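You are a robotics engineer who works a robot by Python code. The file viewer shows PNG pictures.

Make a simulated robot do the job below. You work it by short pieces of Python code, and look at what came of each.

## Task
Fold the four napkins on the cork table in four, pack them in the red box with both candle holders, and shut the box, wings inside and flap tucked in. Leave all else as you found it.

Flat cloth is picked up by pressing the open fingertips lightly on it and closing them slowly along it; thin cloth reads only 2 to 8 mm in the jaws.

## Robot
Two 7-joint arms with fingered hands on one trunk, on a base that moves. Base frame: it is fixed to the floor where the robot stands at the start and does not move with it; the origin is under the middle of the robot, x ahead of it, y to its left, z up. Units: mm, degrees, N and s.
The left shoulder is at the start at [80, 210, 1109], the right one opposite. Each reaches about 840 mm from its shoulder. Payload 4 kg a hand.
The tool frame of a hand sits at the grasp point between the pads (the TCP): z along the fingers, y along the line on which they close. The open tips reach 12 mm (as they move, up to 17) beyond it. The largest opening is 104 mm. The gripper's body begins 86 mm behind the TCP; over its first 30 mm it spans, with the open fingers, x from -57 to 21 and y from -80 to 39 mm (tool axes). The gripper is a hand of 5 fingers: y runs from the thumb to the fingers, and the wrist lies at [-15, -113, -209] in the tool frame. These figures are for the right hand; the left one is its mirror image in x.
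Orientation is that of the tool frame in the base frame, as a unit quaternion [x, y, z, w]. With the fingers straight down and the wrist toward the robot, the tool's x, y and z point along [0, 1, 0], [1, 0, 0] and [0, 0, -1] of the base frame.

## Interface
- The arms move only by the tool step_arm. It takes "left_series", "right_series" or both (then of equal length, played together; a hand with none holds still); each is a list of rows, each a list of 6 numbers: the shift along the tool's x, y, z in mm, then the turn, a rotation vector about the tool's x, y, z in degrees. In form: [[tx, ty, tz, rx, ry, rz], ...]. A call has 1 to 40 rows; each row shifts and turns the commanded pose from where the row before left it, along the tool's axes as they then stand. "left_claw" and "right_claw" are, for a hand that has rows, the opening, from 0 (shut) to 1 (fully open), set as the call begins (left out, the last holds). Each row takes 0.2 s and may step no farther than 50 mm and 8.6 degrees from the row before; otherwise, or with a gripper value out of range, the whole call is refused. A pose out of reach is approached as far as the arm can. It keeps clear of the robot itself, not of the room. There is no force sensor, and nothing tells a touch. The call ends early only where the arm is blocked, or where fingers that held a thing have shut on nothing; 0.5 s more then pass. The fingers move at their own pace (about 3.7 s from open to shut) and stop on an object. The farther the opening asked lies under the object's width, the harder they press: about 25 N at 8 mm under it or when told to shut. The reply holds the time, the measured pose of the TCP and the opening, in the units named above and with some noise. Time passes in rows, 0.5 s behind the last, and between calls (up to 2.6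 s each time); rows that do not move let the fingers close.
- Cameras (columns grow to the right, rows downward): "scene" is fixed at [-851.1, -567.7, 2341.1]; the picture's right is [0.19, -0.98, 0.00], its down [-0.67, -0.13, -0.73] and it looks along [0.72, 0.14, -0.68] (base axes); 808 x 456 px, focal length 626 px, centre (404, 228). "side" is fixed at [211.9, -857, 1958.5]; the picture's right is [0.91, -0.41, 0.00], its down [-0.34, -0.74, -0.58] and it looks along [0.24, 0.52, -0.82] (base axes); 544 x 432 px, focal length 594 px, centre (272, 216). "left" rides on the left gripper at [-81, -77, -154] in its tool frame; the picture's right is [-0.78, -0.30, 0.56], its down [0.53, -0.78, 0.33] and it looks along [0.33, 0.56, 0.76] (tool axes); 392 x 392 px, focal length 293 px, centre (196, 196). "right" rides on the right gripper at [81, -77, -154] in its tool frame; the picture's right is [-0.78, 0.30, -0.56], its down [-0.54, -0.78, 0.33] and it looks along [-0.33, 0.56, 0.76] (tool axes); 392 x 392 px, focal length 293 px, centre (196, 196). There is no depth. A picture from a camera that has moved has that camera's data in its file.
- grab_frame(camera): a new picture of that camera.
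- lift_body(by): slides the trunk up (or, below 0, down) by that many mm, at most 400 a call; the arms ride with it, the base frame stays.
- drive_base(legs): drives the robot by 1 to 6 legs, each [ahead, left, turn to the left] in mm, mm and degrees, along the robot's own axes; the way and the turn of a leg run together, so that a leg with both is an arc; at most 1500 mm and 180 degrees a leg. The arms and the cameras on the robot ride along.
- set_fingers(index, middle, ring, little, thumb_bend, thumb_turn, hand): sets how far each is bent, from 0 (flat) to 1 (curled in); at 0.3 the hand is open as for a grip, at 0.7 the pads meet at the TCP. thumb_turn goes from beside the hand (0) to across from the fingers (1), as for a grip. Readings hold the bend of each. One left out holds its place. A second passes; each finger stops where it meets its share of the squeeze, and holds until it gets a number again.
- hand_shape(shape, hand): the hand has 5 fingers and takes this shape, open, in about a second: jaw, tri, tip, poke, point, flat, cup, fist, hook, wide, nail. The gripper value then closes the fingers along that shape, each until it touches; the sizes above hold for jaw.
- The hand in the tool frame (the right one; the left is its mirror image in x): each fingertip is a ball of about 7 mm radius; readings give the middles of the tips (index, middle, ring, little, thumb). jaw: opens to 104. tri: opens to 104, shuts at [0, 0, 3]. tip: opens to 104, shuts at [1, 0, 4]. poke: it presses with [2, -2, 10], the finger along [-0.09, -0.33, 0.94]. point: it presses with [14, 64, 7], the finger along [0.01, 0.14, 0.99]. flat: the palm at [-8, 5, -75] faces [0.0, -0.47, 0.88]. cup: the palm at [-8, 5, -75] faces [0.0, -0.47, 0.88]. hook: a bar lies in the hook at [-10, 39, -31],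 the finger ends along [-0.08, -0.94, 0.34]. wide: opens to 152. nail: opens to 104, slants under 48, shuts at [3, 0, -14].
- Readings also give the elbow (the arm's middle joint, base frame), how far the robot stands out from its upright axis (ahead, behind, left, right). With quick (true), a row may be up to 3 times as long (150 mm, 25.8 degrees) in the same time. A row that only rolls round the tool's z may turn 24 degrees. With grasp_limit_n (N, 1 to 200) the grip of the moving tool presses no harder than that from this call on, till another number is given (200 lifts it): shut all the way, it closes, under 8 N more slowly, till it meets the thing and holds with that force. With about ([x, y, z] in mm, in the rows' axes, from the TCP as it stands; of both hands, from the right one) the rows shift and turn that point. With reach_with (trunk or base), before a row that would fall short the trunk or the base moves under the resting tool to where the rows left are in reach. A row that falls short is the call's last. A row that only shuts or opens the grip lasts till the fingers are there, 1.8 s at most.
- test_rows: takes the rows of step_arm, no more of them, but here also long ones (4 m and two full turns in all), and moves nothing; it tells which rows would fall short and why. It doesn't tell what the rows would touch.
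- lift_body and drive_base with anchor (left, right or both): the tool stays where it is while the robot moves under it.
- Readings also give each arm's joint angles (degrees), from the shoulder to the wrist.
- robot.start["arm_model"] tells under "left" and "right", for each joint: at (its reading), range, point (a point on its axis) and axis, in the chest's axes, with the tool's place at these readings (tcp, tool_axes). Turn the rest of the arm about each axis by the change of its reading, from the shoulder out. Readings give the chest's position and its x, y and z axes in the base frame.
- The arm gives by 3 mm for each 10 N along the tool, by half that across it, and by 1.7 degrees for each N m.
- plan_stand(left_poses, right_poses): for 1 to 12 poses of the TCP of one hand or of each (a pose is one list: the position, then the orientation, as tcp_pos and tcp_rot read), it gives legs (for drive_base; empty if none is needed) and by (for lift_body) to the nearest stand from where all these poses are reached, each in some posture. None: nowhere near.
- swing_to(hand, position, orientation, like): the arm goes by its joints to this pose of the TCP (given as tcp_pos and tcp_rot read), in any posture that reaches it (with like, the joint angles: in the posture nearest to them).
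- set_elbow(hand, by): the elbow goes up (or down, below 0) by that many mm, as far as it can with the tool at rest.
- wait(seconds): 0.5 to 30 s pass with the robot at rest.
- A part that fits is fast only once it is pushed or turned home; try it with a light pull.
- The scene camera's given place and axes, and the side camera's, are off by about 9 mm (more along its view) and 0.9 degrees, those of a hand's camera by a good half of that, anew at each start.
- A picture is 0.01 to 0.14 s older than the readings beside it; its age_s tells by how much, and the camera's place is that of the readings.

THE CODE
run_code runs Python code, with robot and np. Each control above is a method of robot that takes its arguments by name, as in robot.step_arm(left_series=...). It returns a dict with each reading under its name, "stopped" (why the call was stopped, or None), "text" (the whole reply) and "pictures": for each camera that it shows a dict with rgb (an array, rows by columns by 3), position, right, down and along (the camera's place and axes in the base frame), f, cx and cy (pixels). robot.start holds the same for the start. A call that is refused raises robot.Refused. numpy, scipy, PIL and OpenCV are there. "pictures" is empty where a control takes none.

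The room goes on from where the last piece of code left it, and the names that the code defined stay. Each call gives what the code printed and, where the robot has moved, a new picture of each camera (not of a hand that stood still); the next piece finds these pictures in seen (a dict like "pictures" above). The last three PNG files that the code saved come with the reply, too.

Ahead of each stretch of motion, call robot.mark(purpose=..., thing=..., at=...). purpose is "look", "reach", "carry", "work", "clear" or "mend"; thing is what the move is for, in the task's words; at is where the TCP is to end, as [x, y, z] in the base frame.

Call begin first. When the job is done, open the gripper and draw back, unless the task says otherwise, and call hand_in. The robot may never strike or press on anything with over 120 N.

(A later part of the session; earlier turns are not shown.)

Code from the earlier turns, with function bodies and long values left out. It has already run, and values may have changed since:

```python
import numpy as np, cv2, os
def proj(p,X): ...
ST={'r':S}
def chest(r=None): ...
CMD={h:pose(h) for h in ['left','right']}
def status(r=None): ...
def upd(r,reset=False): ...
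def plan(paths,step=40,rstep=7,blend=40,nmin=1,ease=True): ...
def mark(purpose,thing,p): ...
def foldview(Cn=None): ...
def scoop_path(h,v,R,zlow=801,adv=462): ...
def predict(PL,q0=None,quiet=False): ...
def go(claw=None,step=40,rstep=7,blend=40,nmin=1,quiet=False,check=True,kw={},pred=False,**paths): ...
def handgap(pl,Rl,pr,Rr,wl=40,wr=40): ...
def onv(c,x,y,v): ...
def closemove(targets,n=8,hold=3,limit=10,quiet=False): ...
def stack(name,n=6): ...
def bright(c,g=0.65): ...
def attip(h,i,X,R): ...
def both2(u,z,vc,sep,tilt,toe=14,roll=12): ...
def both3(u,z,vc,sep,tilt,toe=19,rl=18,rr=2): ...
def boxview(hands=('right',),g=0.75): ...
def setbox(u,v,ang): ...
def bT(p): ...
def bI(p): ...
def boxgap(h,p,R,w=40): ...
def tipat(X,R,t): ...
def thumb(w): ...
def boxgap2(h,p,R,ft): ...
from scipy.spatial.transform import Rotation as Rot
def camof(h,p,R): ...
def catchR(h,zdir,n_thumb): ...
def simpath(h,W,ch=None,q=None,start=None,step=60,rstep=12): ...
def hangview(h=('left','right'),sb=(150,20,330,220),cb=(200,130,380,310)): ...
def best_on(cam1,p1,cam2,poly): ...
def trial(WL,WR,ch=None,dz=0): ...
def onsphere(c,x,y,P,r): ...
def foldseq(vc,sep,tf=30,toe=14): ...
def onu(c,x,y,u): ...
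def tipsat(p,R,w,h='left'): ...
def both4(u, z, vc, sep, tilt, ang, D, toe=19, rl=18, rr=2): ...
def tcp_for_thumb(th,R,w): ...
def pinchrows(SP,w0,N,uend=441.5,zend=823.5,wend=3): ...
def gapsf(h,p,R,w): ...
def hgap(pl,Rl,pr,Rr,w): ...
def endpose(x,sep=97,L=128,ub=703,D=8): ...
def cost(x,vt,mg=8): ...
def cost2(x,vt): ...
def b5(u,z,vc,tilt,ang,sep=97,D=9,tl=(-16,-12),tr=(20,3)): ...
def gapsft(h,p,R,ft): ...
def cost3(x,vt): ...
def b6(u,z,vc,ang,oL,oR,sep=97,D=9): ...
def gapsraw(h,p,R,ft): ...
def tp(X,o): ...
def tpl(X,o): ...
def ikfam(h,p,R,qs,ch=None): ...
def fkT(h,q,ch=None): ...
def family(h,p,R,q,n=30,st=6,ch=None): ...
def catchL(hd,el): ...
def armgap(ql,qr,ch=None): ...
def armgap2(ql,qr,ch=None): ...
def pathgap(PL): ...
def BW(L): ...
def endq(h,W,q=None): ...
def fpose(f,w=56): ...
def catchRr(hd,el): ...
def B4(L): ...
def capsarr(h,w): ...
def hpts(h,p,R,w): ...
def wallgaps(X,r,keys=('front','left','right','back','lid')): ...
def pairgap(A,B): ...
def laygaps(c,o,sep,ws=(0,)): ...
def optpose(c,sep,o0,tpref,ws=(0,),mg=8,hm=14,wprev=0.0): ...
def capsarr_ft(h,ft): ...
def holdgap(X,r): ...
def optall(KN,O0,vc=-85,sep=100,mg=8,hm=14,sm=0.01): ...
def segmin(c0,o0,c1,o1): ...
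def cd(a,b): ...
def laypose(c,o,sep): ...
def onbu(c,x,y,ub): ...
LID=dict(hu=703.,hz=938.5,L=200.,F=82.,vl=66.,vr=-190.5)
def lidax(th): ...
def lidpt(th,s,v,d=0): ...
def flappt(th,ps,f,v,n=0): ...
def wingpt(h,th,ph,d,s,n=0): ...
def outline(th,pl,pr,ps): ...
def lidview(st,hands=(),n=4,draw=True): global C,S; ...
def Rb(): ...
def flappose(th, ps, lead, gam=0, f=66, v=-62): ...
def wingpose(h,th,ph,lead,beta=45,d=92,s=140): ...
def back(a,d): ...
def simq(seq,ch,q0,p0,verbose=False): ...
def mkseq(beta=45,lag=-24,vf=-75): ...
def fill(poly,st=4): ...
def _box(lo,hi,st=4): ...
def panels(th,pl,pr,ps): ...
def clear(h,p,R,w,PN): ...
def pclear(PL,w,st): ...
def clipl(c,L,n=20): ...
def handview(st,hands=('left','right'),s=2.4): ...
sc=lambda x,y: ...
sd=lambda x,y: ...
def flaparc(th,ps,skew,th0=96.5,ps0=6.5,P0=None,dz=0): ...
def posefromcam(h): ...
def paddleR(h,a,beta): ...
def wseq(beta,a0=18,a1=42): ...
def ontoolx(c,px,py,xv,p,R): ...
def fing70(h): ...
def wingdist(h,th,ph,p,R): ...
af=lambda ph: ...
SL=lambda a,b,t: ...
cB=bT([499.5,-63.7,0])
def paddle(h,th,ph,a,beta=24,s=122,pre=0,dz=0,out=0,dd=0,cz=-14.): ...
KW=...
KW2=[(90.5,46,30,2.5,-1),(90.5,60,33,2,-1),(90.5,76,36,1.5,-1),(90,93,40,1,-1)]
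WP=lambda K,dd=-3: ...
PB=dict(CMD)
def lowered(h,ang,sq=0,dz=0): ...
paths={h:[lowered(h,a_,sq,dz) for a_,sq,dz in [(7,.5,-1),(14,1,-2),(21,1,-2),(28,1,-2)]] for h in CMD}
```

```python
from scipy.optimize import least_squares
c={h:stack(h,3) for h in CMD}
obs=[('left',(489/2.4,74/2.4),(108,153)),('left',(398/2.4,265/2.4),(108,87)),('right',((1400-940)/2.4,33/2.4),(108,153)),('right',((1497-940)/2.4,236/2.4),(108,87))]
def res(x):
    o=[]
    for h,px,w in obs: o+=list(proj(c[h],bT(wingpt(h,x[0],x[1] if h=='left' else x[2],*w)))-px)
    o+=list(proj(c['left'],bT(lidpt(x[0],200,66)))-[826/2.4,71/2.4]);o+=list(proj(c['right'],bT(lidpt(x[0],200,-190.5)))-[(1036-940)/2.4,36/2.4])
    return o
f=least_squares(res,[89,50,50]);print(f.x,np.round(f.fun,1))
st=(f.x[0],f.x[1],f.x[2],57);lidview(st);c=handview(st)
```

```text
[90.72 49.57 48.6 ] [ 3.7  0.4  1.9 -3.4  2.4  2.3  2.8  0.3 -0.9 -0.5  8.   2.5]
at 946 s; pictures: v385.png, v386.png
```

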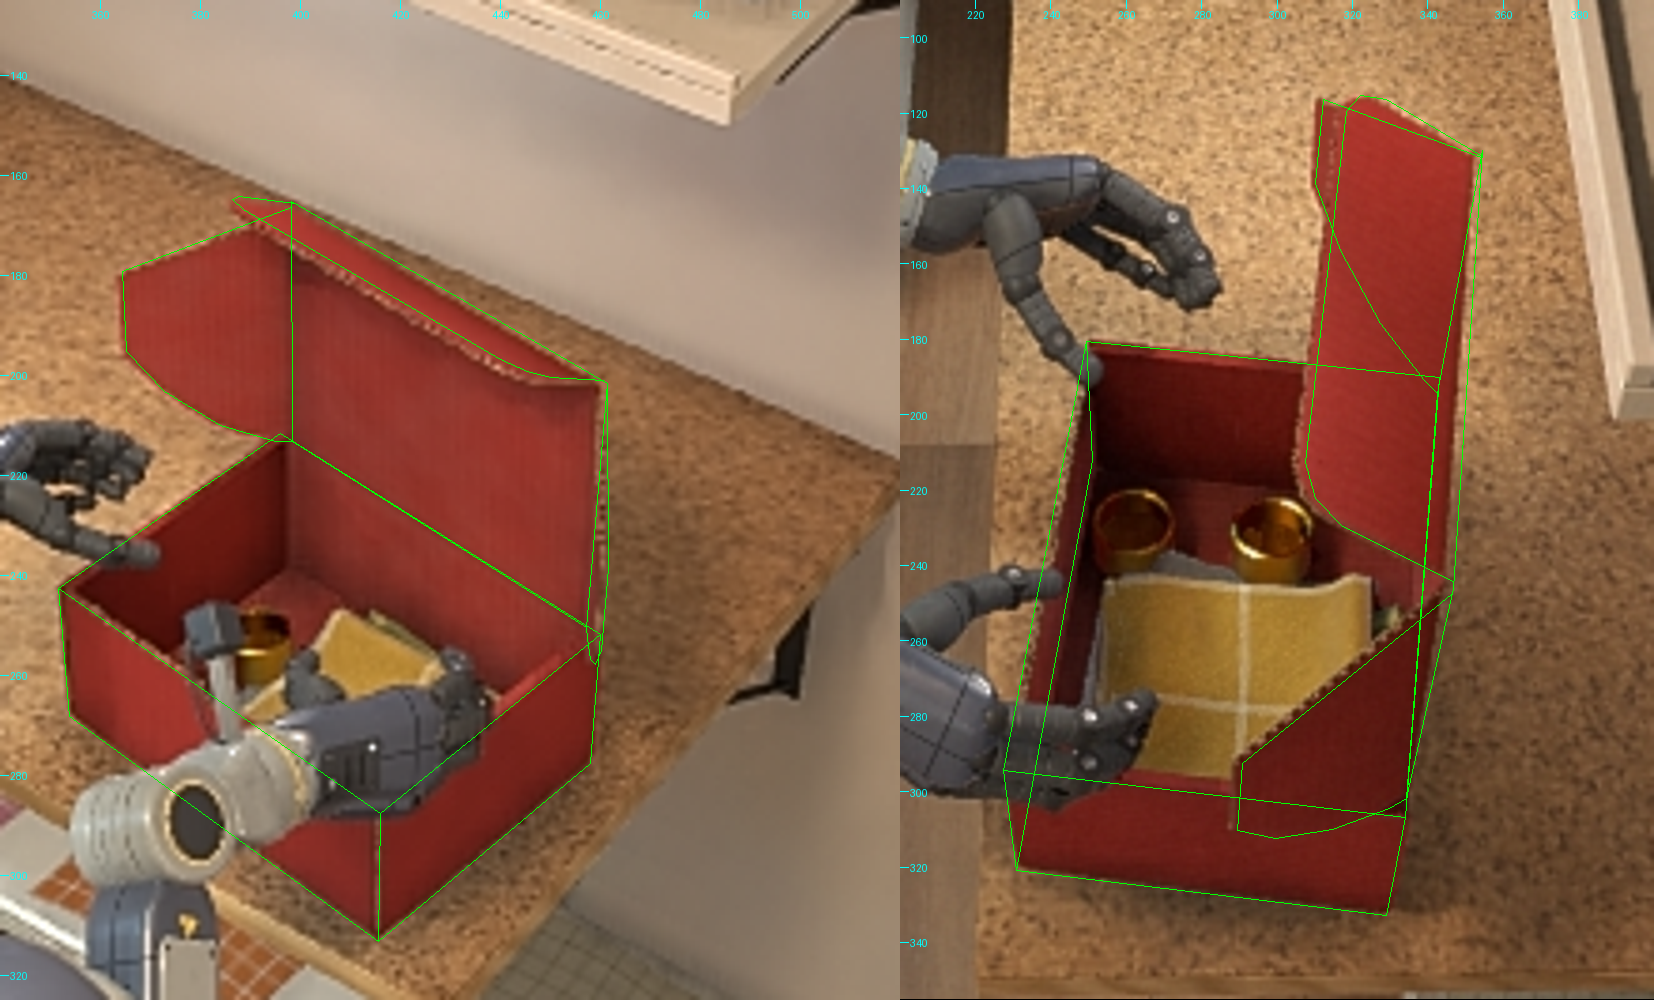

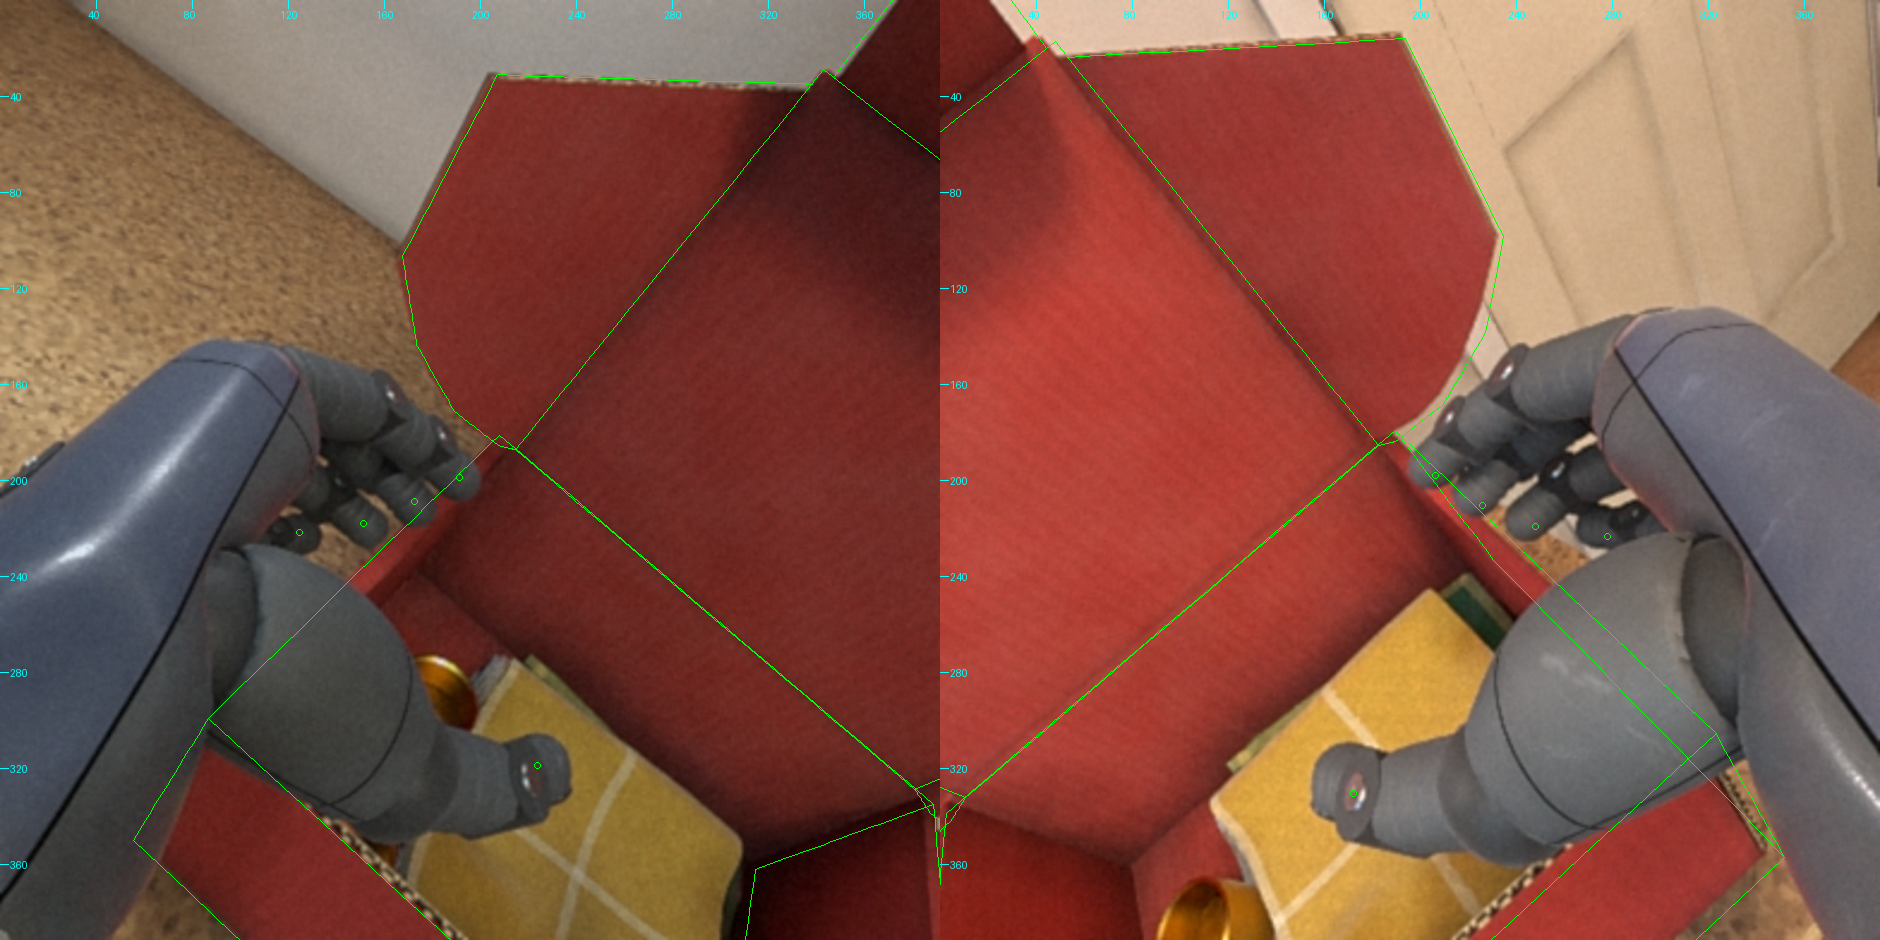

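```python
q0={h:np.array(ST['r'][h+'_joint angles']) for h in CMD};p0=dict(CMD);ch0=chest()
DW,SW=90,138
def wp(h,th,ph,lead,beta): return wingpose(h,th,ph,lead,beta,DW,SW)
for beta,lag in [(40,-26),(48,-26),(48,-32)]:
    g={h:wp(h,89.8,49.3,0,beta) for h in CMD}
    seq=[('reach',{h:[back(g[h],45),g[h]] for h in CMD}),('fold',{h:[wp(h,89.8,ph,lag*(ph-49.3)/46.7,beta) for ph in (65,80,96)] for h in CMD}),
         ('lower',{h:[wp(h,th,96,lag,beta) for th in (78,66,54)] for h in CMD})]
    out,q,P=simq(seq,ch0,q0,p0);print('beta',beta,lag)
    for n,h,qq,e,mg,j6 in out: print('    %-6s %-5s'%(n,h),qq.round(0).astype(int),'elb',e.round(0).astype(int),'min marg %d (j%d)'%(mg.min(),mg.argmin()+1),'j6max %d'%j6)
    print('  gap',armgap2(q['left'],q['right']))
    o2,q2,P2=simq(seq[:2],ch0,q0,p0);print('  gap at fold',armgap2(q2['left'],q2['right']))
    for th in (90,66,54): print('  ',th,{k:round(v) for k,v in clear('left',*wp('left',th,96,lag,beta),4,panels(th,96,96,57)).items()})
```

```text
beta 40 -26
    reach  left  [-18  58  40  80  -9 -72  33] elb [ 307  126 1024] min marg 36 (j6) j6max -58
    reach  right [  9  45 -21  96  -8 -83  87] elb [ 272 -244  971] min marg 25 (j6) j6max -67
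    fold   left  [-37  52  36  88 -41 -69  67] elb [ 253   66 1002] min marg 43 (j6) j6max -69
    fold   right [  -9   52  -27   84  -31 -100  114] elb [ 301 -180  998] min marg 14 (j6) j6max -85
    lower  left  [-63  11  56  96 -74 -20 140] elb [ 84 162 901] min marg 32 (j7) j6max -20
    lower  right [  0  18 -46  88 -77 -76 158] elb [ 160 -222  909] min marg 14 (j7) j6max -76
  gap (38, (np.int64(5), np.int64(5)))
  gap at fold (38, (np.int64(5), np.int64(5)))
   90 {'lid': 72, 'flap': 74, 'wL': -3, 'wR': 203, 'box': 109, 'shelf': 188, 'table': 228}
   66 {'lid': 72, 'flap': 74, 'wL': -3, 'wR': 203, 'box': 48, 'shelf': 301, 'table': 167}
   54 {'lid': 72, 'flap': 74, 'wL': -3, 'wR': 203, 'box': 12, 'shelf': 341, 'table': 127}
beta 48 -26
    reach  left  [-17  61  36  77 -16 -76  33] elb [ 318  126 1038] min marg 32 (j6) j6max -59
    reach  right [  7  50 -22  91  -8 -91  83] elb [ 295 -241  992] min marg 17 (j6) j6max -68
    fold   left  [-34  57  31  83 -44 -77  65] elb [ 273   71 1018] min marg 37 (j6) j6max -76
    fold   right [ -10   57  -27   79  -27 -106  109] elb [ 318 -175 1020] min marg 8 (j6) j6max -93
    lower  left  [-51  12  41  99 -57 -31 118] elb [ 96 168 900] min marg 40 (j6) j6max -30
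    lower  right [ -1  22 -47  90 -67 -83 147] elb [ 179 -221  915] min marg 10 (j6) j6max -82
  gap (25, (np.int64(5), np.int64(5)))
  gap at fold (25, (np.int64(5), np.int64(5)))
   90 {'lid': 72, 'flap': 64, 'wL': -4, 'wR': 201, 'box': 113, 'shelf': 165, 'table': 232}
   66 {'lid': 72, 'flap': 64, 'wL': -4, 'wR': 201, 'box': 52, 'shelf': 293, 'table': 171}
   54 {'lid': 72, 'flap': 64, 'wL': -4, 'wR': 201, 'box': 16, 'shelf': 337, 'table': 135}
beta 48 -32
    reach  left  [-17  61  36  77 -16 -76  33] elb [ 318  126 1038] min marg 32 (j6) j6max -59
    reach  right [  7  50 -22  91  -8 -91  83] elb [ 295 -241  992] min marg 17 (j6) j6max -68
    fold   left  [-32  56  32  85 -37 -77  58] elb [ 276   77 1016] min marg 38 (j6) j6max -76
    fold   right [  -7   55  -26   83  -24 -103  104] elb [ 314 -186 1012] min marg 12 (j6) j6max -93
    lower  left  [-53  11  46 100 -45 -24 104] elb [ 92 169 900] min marg 40 (j6) j6max -23
    lower  right [  3  18 -47  93 -69 -74 142] elb [ 158 -226  909] min marg 13 (j6) j6max -74
  gap (64, (np.int64(5), np.int64(5)))
  gap at fold (64, (np.int64(5), np.int64(5)))
   90 {'lid': 71, 'flap': 63, 'wL': -5, 'wR': 205, 'box': 113, 'shelf': 169, 'table': 232}
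   66 {'lid': 71, 'flap': 63, 'wL': -5, 'wR': 205, 'box': 54, 'shelf': 289, 'table': 172}
   54 {'lid': 71, 'flap': 63, 'wL': -5, 'wR': 205, 'box': 19, 'shelf': 333, 'table': 137}
at 946 s; pictures: none, as the robot has not moved
```

```python
BETA=42;PH0={'left':49.5,'right':49.};LAG={'left':-27,'right':-33}
g={h:wp(h,89.8,PH0[h],0,BETA) for h in CMD}
paths={h:[back(g[h],52),g[h]] for h in CMD}
PL=plan(paths,blend=22,step=[32,16])
for w in (70,26): pclear(PL,dict(left=w,right=w),(89.8,49.5,49,57))
pathgap(PL)
mark('mend','box wings',g['right'][0])
r=go(claw={h:26/104 for h in CMD},blend=22,step=[32,16],pred=True,kw=dict(grasp_limit_n=12),**paths)
c=handview((89.8,49.5,49,57))
```

```text
left {'lid': (85, 9), 'flap': (95, 9), 'wL': (3, 3), 'wR': (265, 0), 'box': (44, 0), 'shelf': (163, 9), 'table': (156, 0)} 10
right {'lid': (86, 9), 'flap': (95, 9), 'wL': (265, 0), 'wR': (3, 3), 'box': (44, 0), 'shelf': (207, 9), 'table': (156, 0)} 10
left {'lid': (78, 9), 'flap': (95, 9), 'wL': (5, 4), 'wR': (269, 0), 'box': (38, 0), 'shelf': (163, 9), 'table': (156, 0)} 10
right {'lid': (78, 9), 'flap': (95, 9), 'wL': (269, 0), 'wR': (5, 4), 'box': (38, 0), 'shelf': (207, 9), 'table': (156, 0)} 10
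[174, 180, 185, 199, 218, 241, 242, 235, 230, 228] worst pair (3, 5)
 pred left q [-18  58  39  80 -11 -73  33] elb [ 253.   56. 1026.] counter gap 757 table/box gap 139 margins [ 66  64  95  41 153  34 128] max j6 -58 min j2 27
 pred right q [  8  46 -21  95  -8 -85  86] elb [ 222. -314.  976.] counter gap 1098 table/box gap 157 margins [ 97  77 117  37 132  23  61] max j6 -67 min j2 18
t=948.3 stopped=None base [-59. -68.] hd -0.1 chest z 1197
  left [ 649.1  139.6 1078. ] [ 41.4   0.2 -48.3] w 26.0 err [-0.   0.7 -0.6] elb [ 252.   57. 1023.] q [-17  58  38  81 -10 -74  33]
  right [ 596.9 -233.4 1078.1] [-56.5   0.5  48.2] w 27.7 err [ 0.4  1.4 -0.5] elb [ 222. -318.  976.] q [  8  46 -22  96  -8 -86  86]
at 948 s; pictures: scene, right, left, side, v387.png
```

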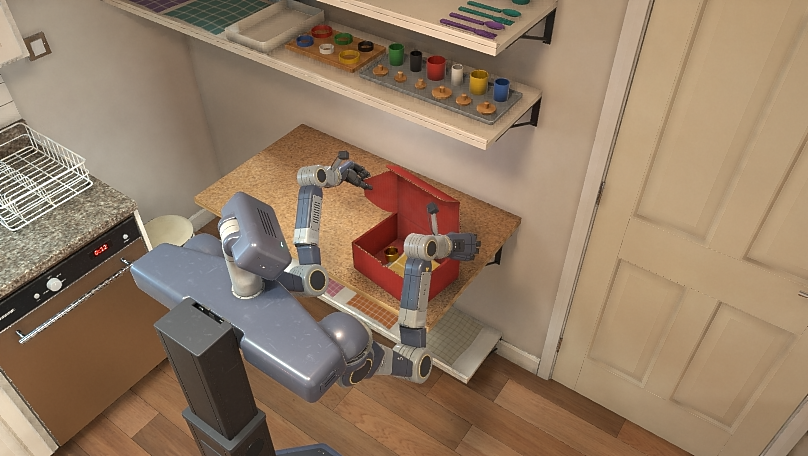

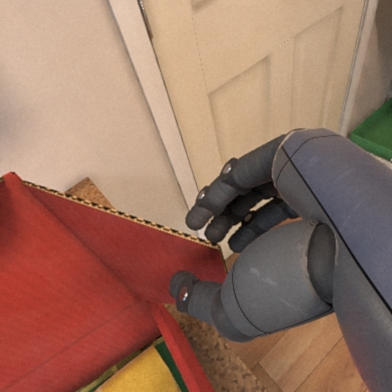

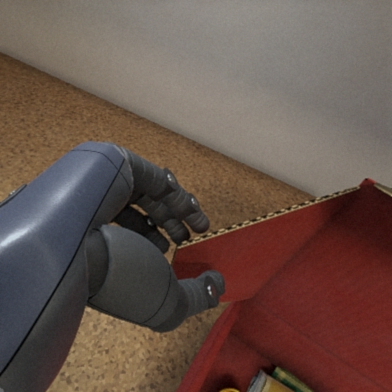

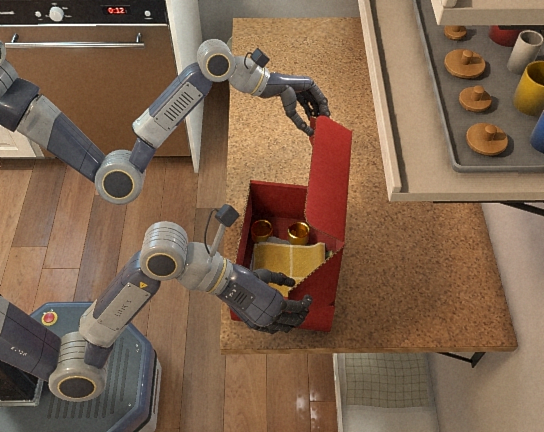

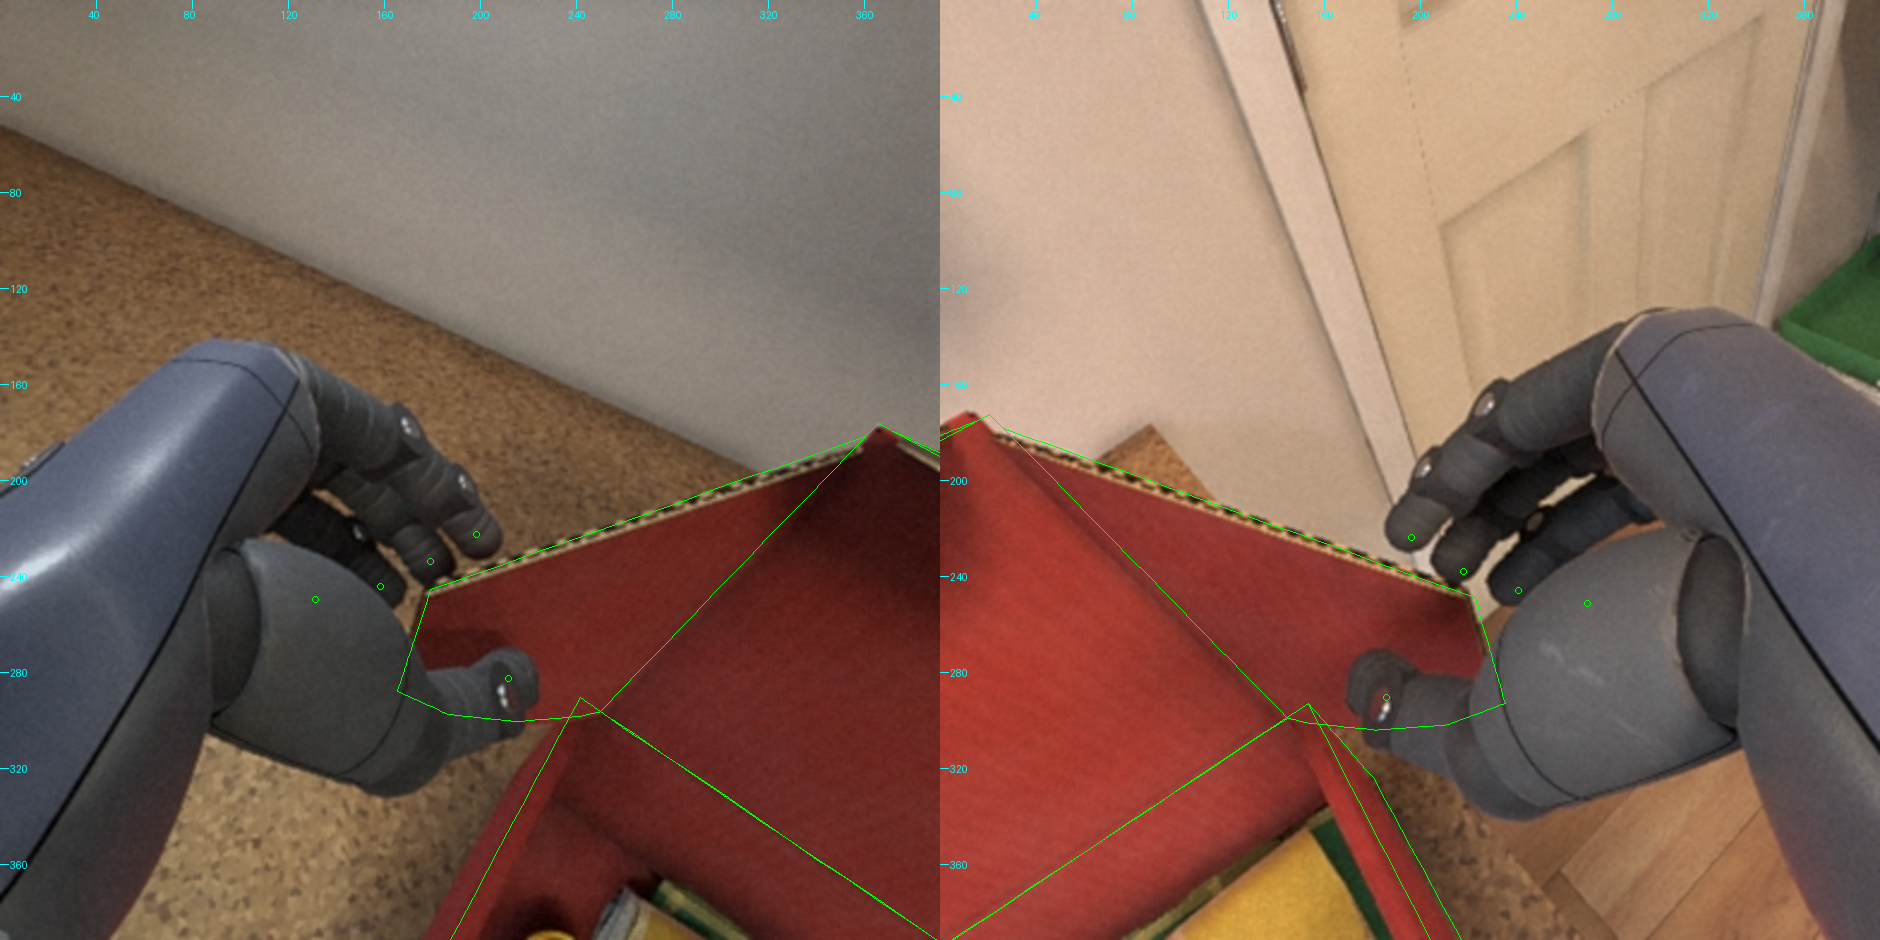

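```python
for h in ('left','right'):
    r=upd(robot.set_fingers(index=.73,middle=.73,thumb_bend=.73,hand=h))
    print(h,r['stopped'],r[h+'_bend'],r[h+'_fingertips'],r[h+'_grip_width'])
status()
lidview((89.8,49.5,49,57));c=handview((89.8,49.5,49,57))
```

```text
left None [0.7, 0.7, 0.6, 0.6, 0.72, 1.0] [[-5.4, 7.6, 3.1], [11.5, 9.2, 2.2], [28.0, 20.3, -0.4], [42.9, 21.5, -12.2], [-1.6, -4.5, 1.7]] 0.0
right None [0.7, 0.7, 0.6, 0.6, 0.72, 1.0] [[7.9, 8.2, 3.3], [-11.0, 9.5, 2.2], [-27.9, 21.6, -0.5], [-43.0, 23.2, -11.6], [1.3, -5.2, 2.1]] 0.0
t=950.8 stopped=None base [-59. -68.] hd -0.1 chest z 1197
  left [ 649.3  139.5 1077.9] [ 41.4   0.2 -48.3] w 0.0 err [ 0.1  0.6 -0.7] elb [ 252.   57. 1023.] q [-17  58  38  81 -10 -74  33]
  right [ 596.8 -233.6 1078.4] [-56.3   0.5  48.2] w 0.0 err [ 0.3  1.2 -0.2] elb [ 222. -318.  976.] q [  8  46 -22  96  -8 -86  86]
at 951 s; pictures: scene, right, left, side, v388.png, v389.png
```

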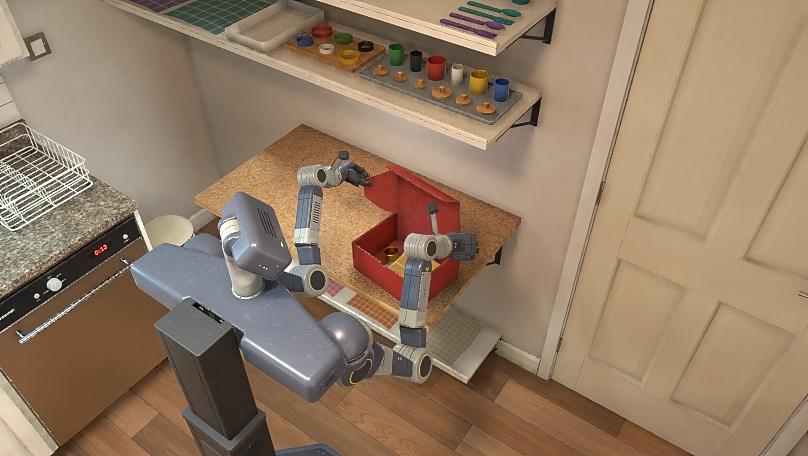

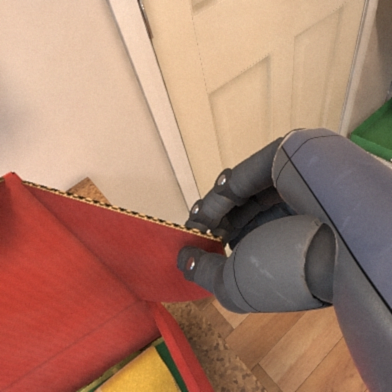

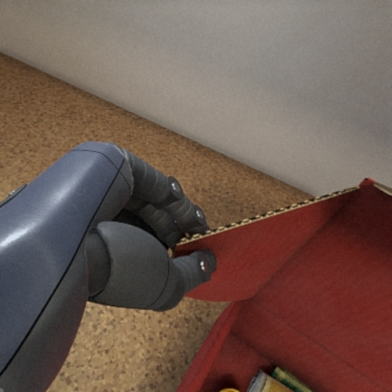

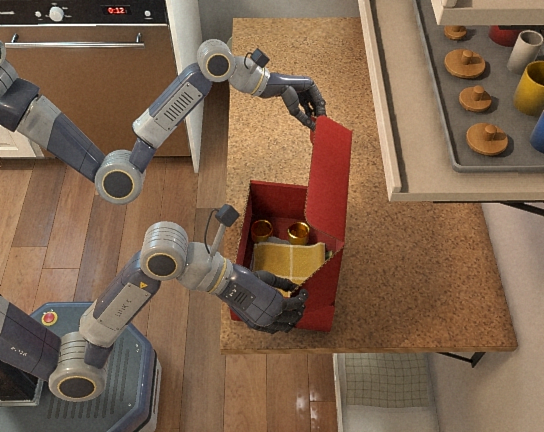

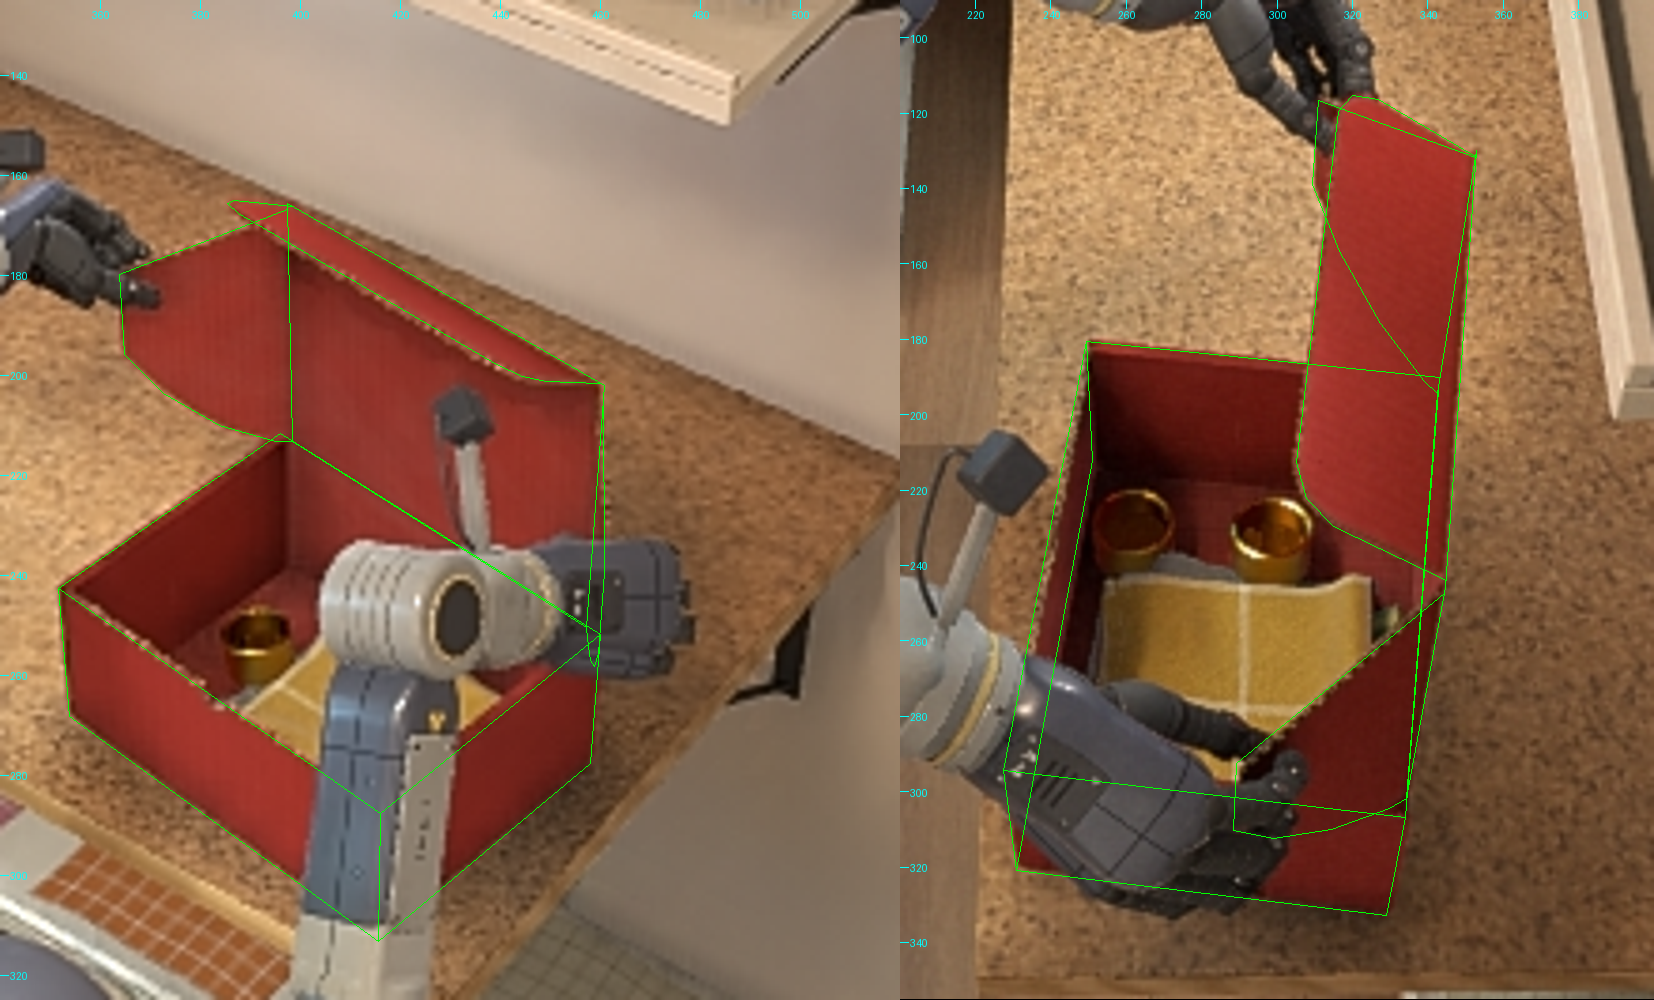

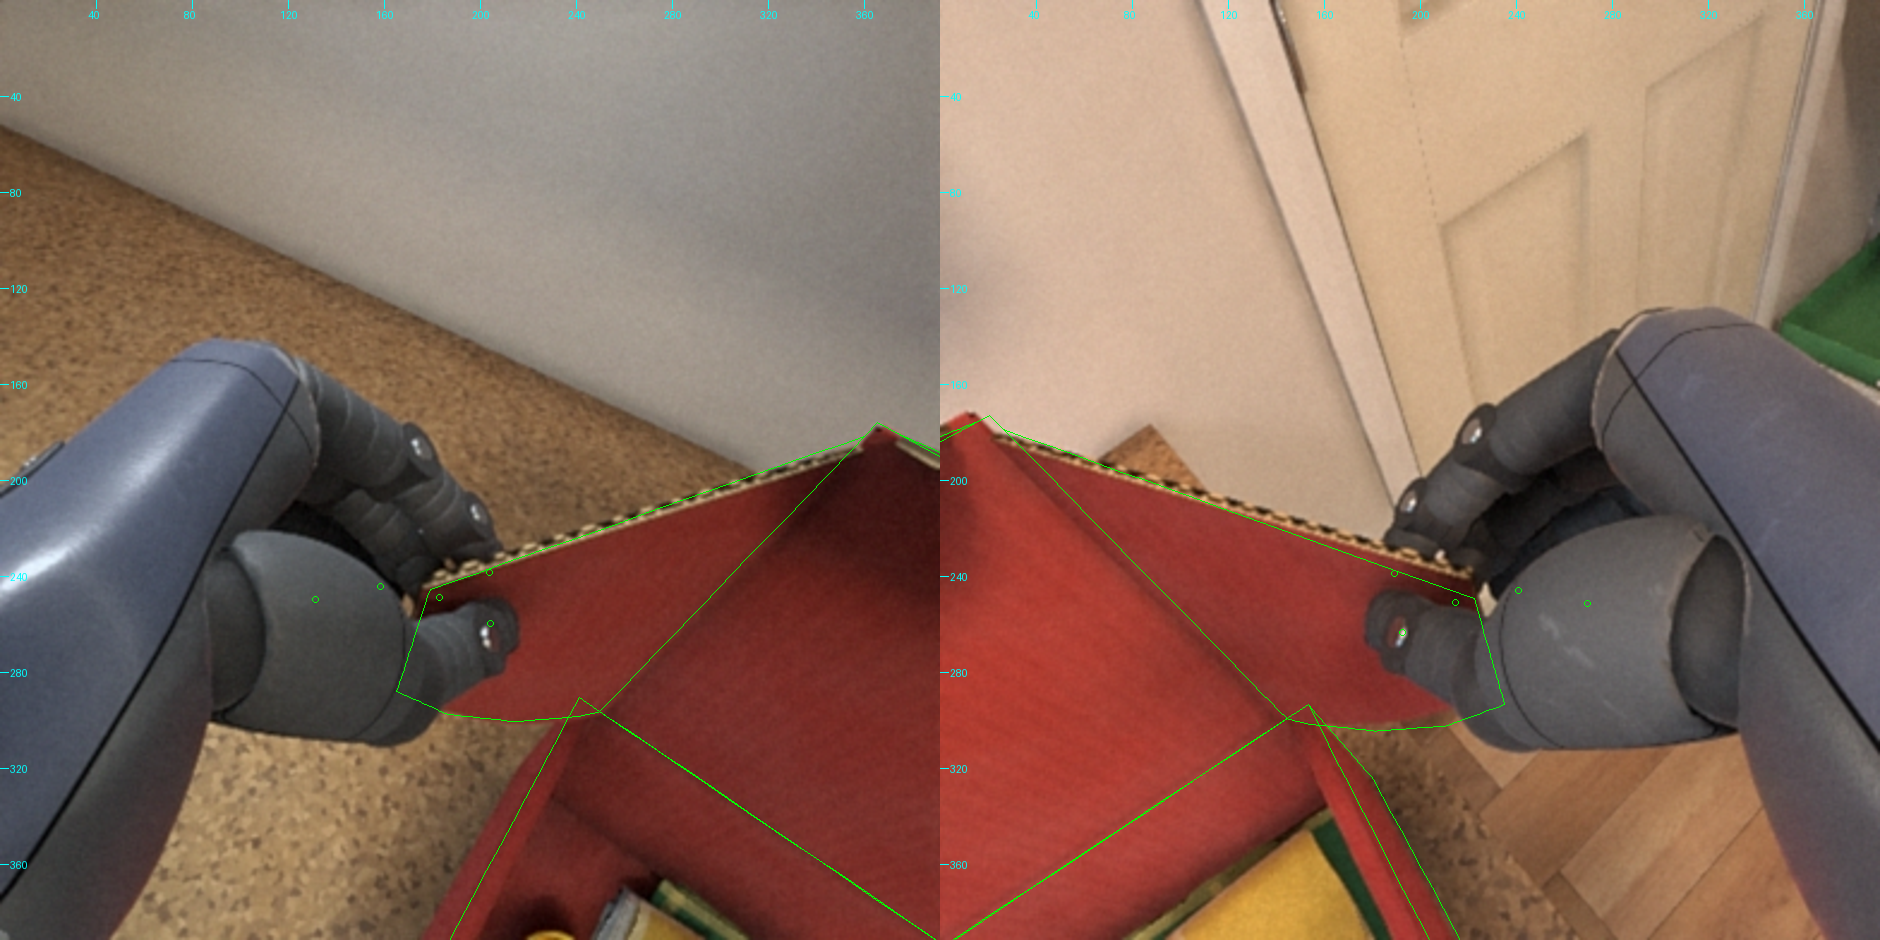

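```python
def wp2(h,th,ph,lead,dz=0):
    p,R=wingpose(h,th,ph,lead,BETA,DW-1,SW+1);return (p+R.apply([0,-2,1.2])+[0,0,dz],R)
for h in CMD: print(wp2(h,89.8,PH0[h],0)[0]-CMD[h][0])
paths={h:[wp2(h,th,ph,LAG[h]*(ph-49.3)/46.7,-1) for th,ph in [(89.8,65),(89.5,80),(89,96)]] for h in CMD}
PL=plan(paths,step=9,rstep=3,blend=6);pathgap(PL)
mark('work','box wings',paths['right'][-1][0])
r=go(step=9,rstep=3,blend=6,pred=True,**paths)
print(r['left_fingertips'],r['right_fingertips'])
lidview((89,96,96,57));c=handview((89,96,96,57))
```

```text
[-0.25 -2.74  0.2 ]
[0.5  2.71 0.2 ]
[226, 215, 203, 192, 181, 161, 139, 114, 88, 68, 59] worst pair (5, 5)
 pred left q [-35  52  34  88 -39 -71  66] elb [200.   2. 998.] counter gap 762 table/box gap 143 margins [ 72  67 110  58 125  41 106] max j6 -71 min j2 52
 pred right q [ -6  50 -28  88 -26 -98 108] elb [ 242. -264.  991.] counter gap 1076 table/box gap 142 margins [ 99  74 119  52 138  17  64] max j6 -86 min j2 46
t=953.5 stopped=None base [-59. -69.] hd -0.1 chest z 1197
  left [ 616.7   75.4 1076.3] [ 60.5   0.9 -48.9] w 1.5 err [-0.3  3.3 -0.1] elb [198.  -1. 999.] q [-36  52  35  89 -40 -71  65]
  right [ 583.  -162.6 1076.9] [-71.    1.   49.3] w 2.9 err [-0.8 -1.3  0.5] elb [ 240. -266.  992.] q [ -6  50 -28  88 -27 -98 108]
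[[-7.1, 9.4, 3.7], [10.2, 5.3, 0.9], [28.0, 20.3, -0.4], [42.9, 21.5, -12.2], [-2.6, -7.1, 3.5]] [[7.0, 8.7, 2.7], [-11.1, 4.3, 0.5], [-27.9, 21.6, -0.5], [-43.0, 23.2, -11.6], [0.7, -8.6, 2.2]]
at 953 s; pictures: scene, right, left, side, v390.png, v391.png
```

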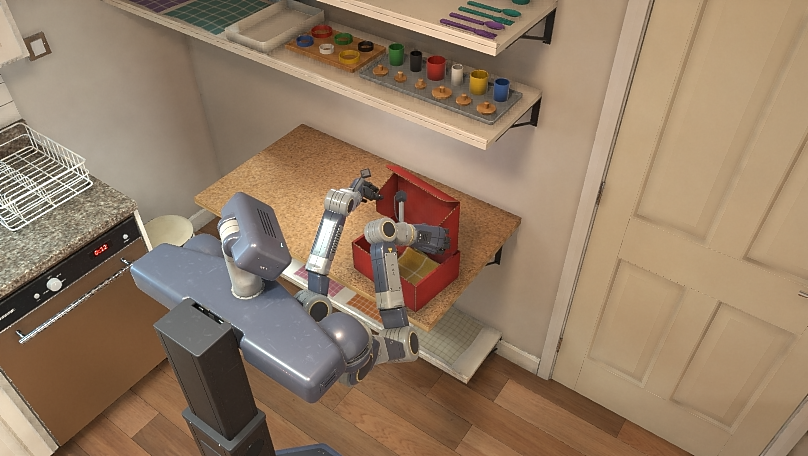

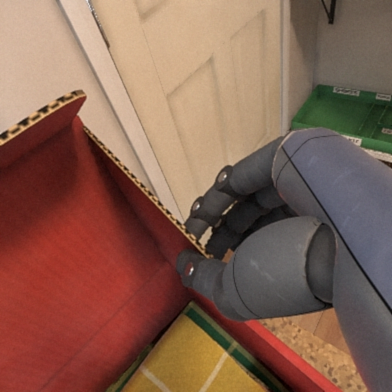

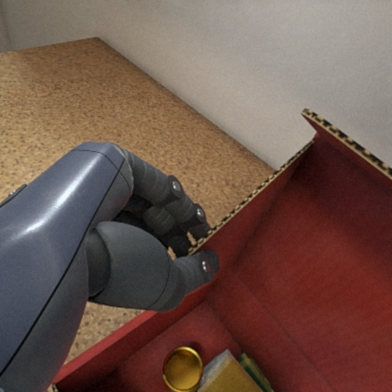

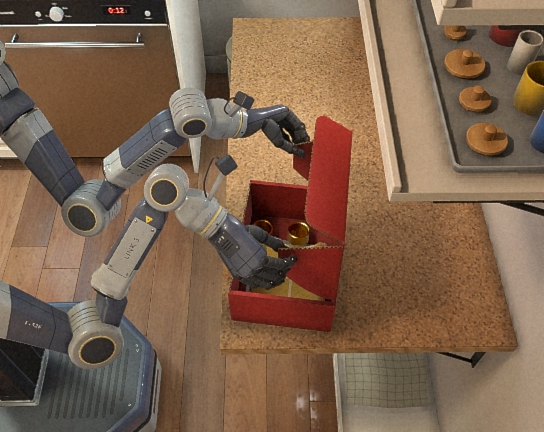

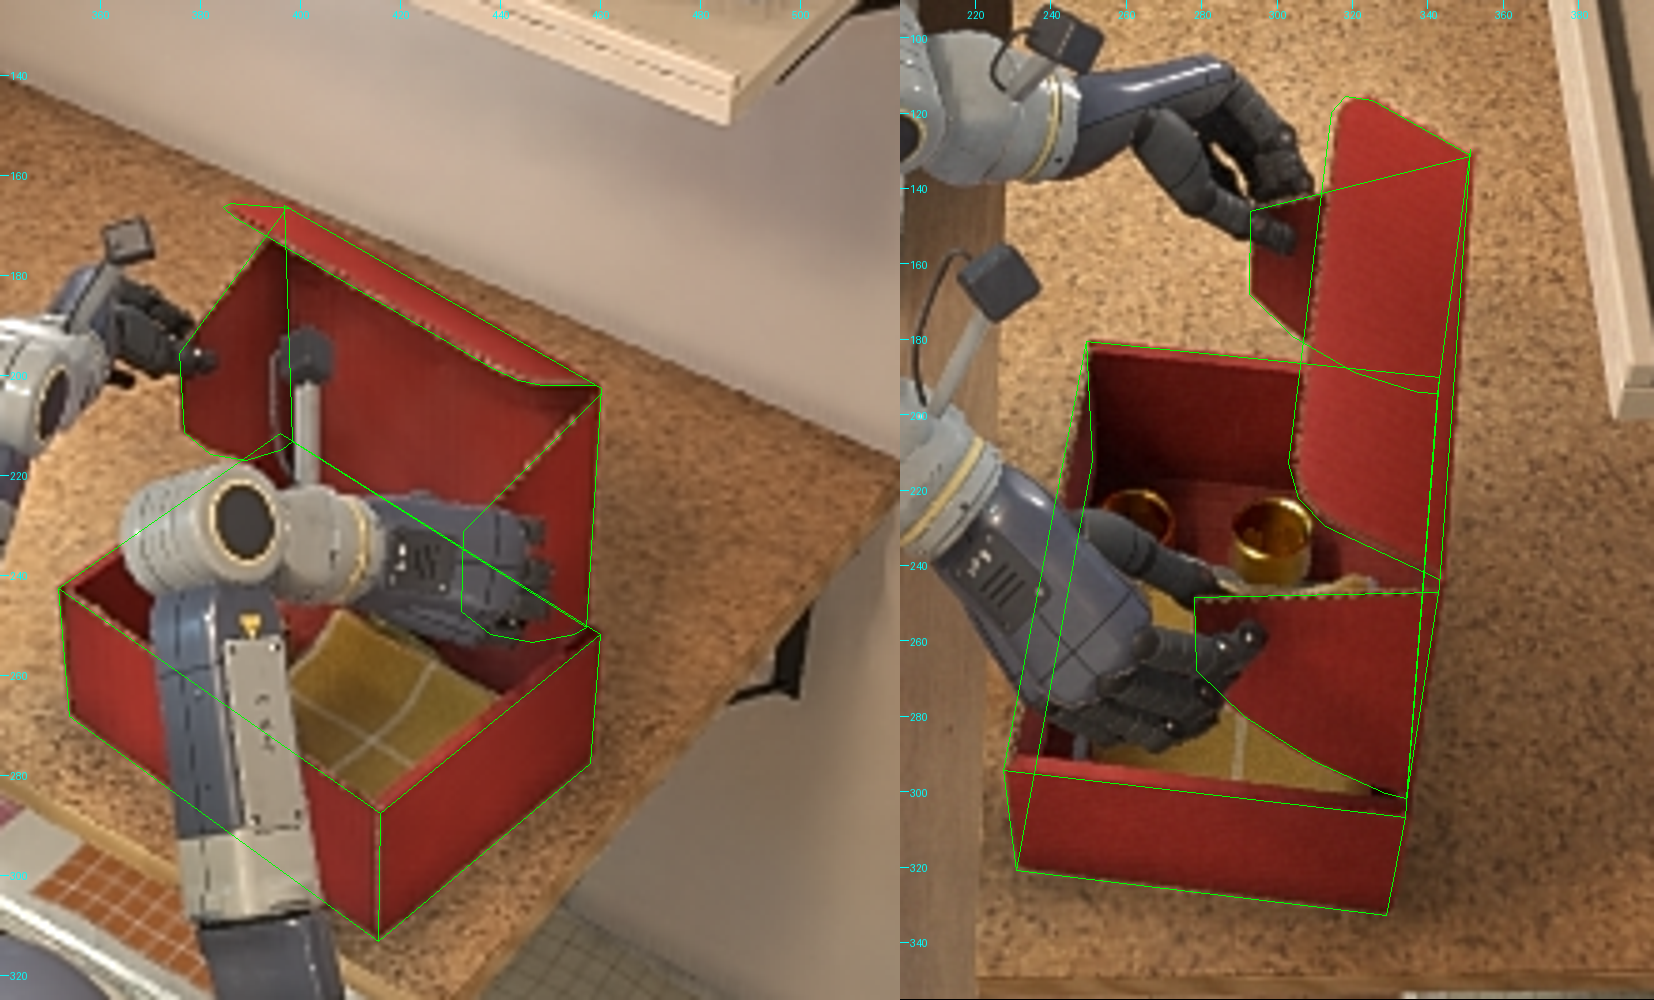

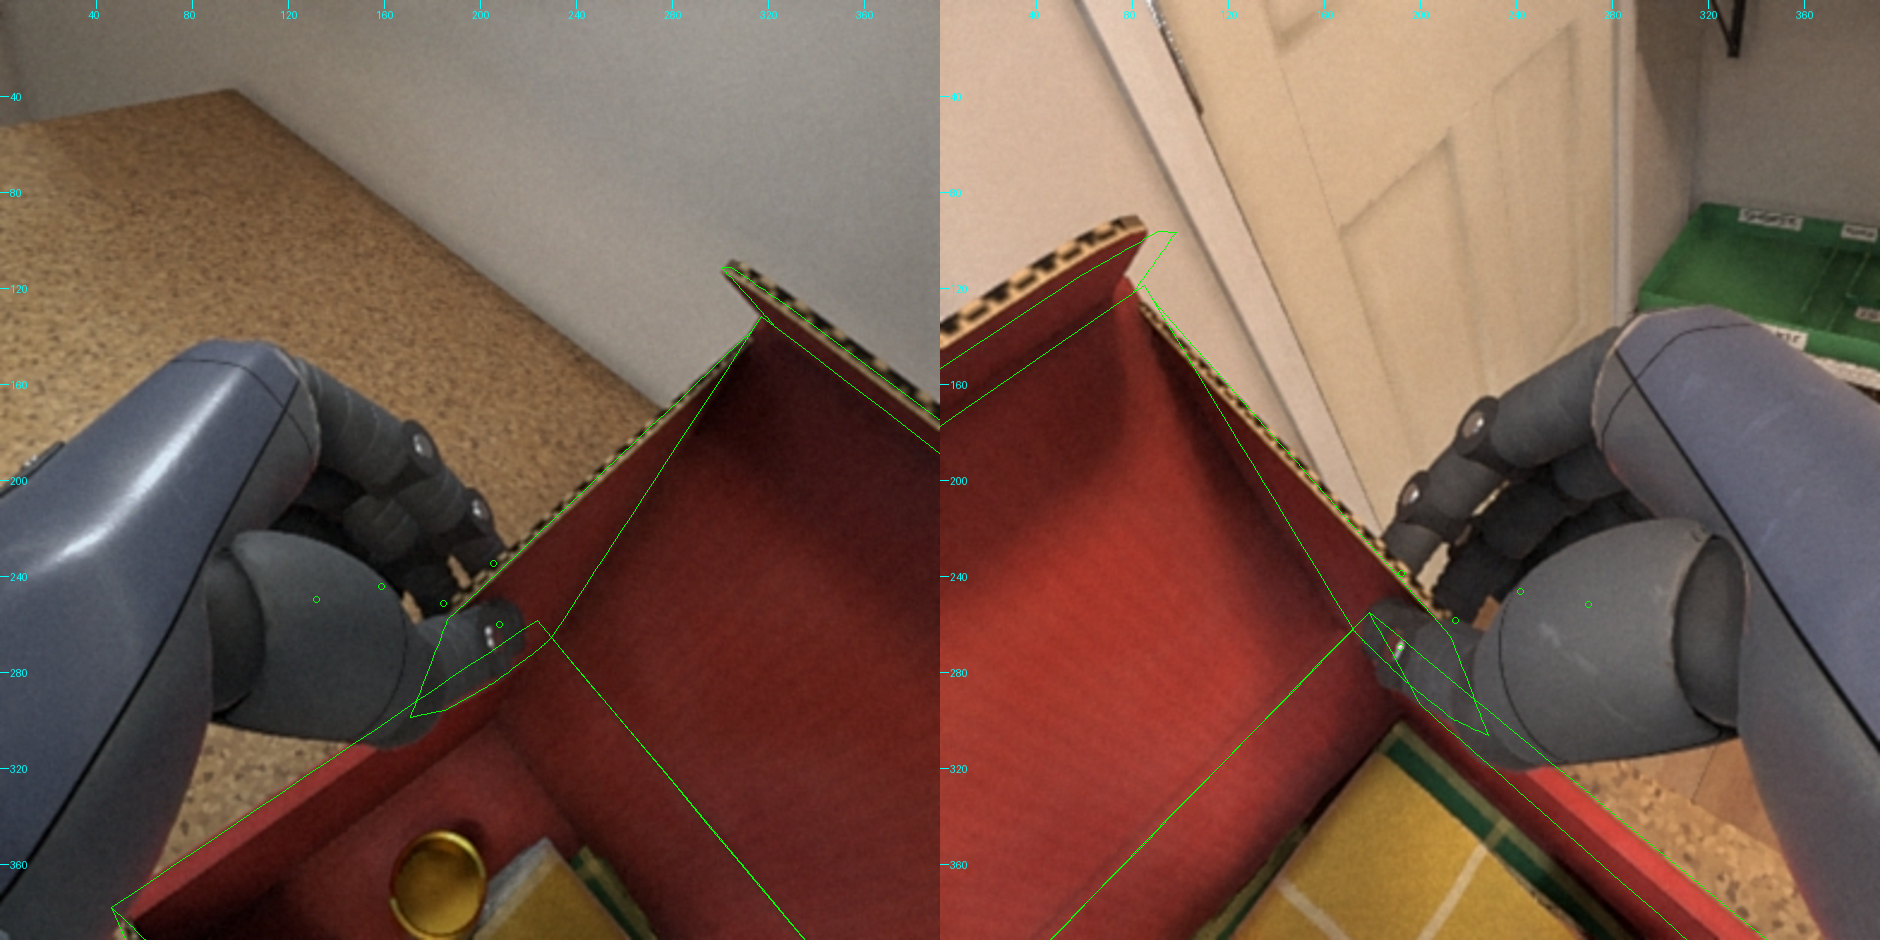

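```python
paths={h:[wp2(h,th,96,LAG[h],-1.5) for th in (81,73)] for h in CMD}
mark('work','box lid',wp2('right',55,94,LAG['right'])[0])
r=go(step=7,rstep=2.5,blend=6,pred=True,**paths)
print(r['left_fingertips'],r['right_fingertips'])
lidview((73,96,96,57));c=handview((73,96,96,57))
```

```text
pred left q [-43  31  39 101 -34 -51  78] elb [115.  37. 931.] counter gap 772 table/box gap 189 margins [ 64  73 108  46 125  45  94] max j6 -51 min j2 31
 pred right q [ -2  32 -38  98 -44 -84 121] elb [ 170. -286.  935.] counter gap 1078 table/box gap 145 margins [101  75 109  49 120  18  51] max j6 -84 min j2 32
t=955.9 stopped=None base [-59. -68.] hd -0.1 chest z 1197
  left [ 582.1   79.7 1045.4] [ 50.4  13.2 -63.5] w 1.5 err [-0.6  2.7  0.6] elb [114.  37. 930.] q [-43  30  39 101 -34 -51  79]
  right [ 548.4 -156.6 1045.7] [-57.5  17.1  62.2] w 2.9 err [-1.  -0.2  0.9] elb [ 172. -287.  937.] q [ -2  33 -39  98 -45 -86 122]
[[-7.1, 9.4, 3.7], [10.2, 5.3, 0.9], [28.0, 20.3, -0.4], [42.9, 21.5, -12.2], [-2.6, -7.1, 3.5]] [[7.3, 9.8, 2.5], [-10.2, 4.7, 0.0], [-27.9, 21.6, -0.5], [-43.0, 23.2, -11.6], [2.0, -7.3, 1.9]]
at 956 s; pictures: scene, right, left, side, v392.png, v393.png
```

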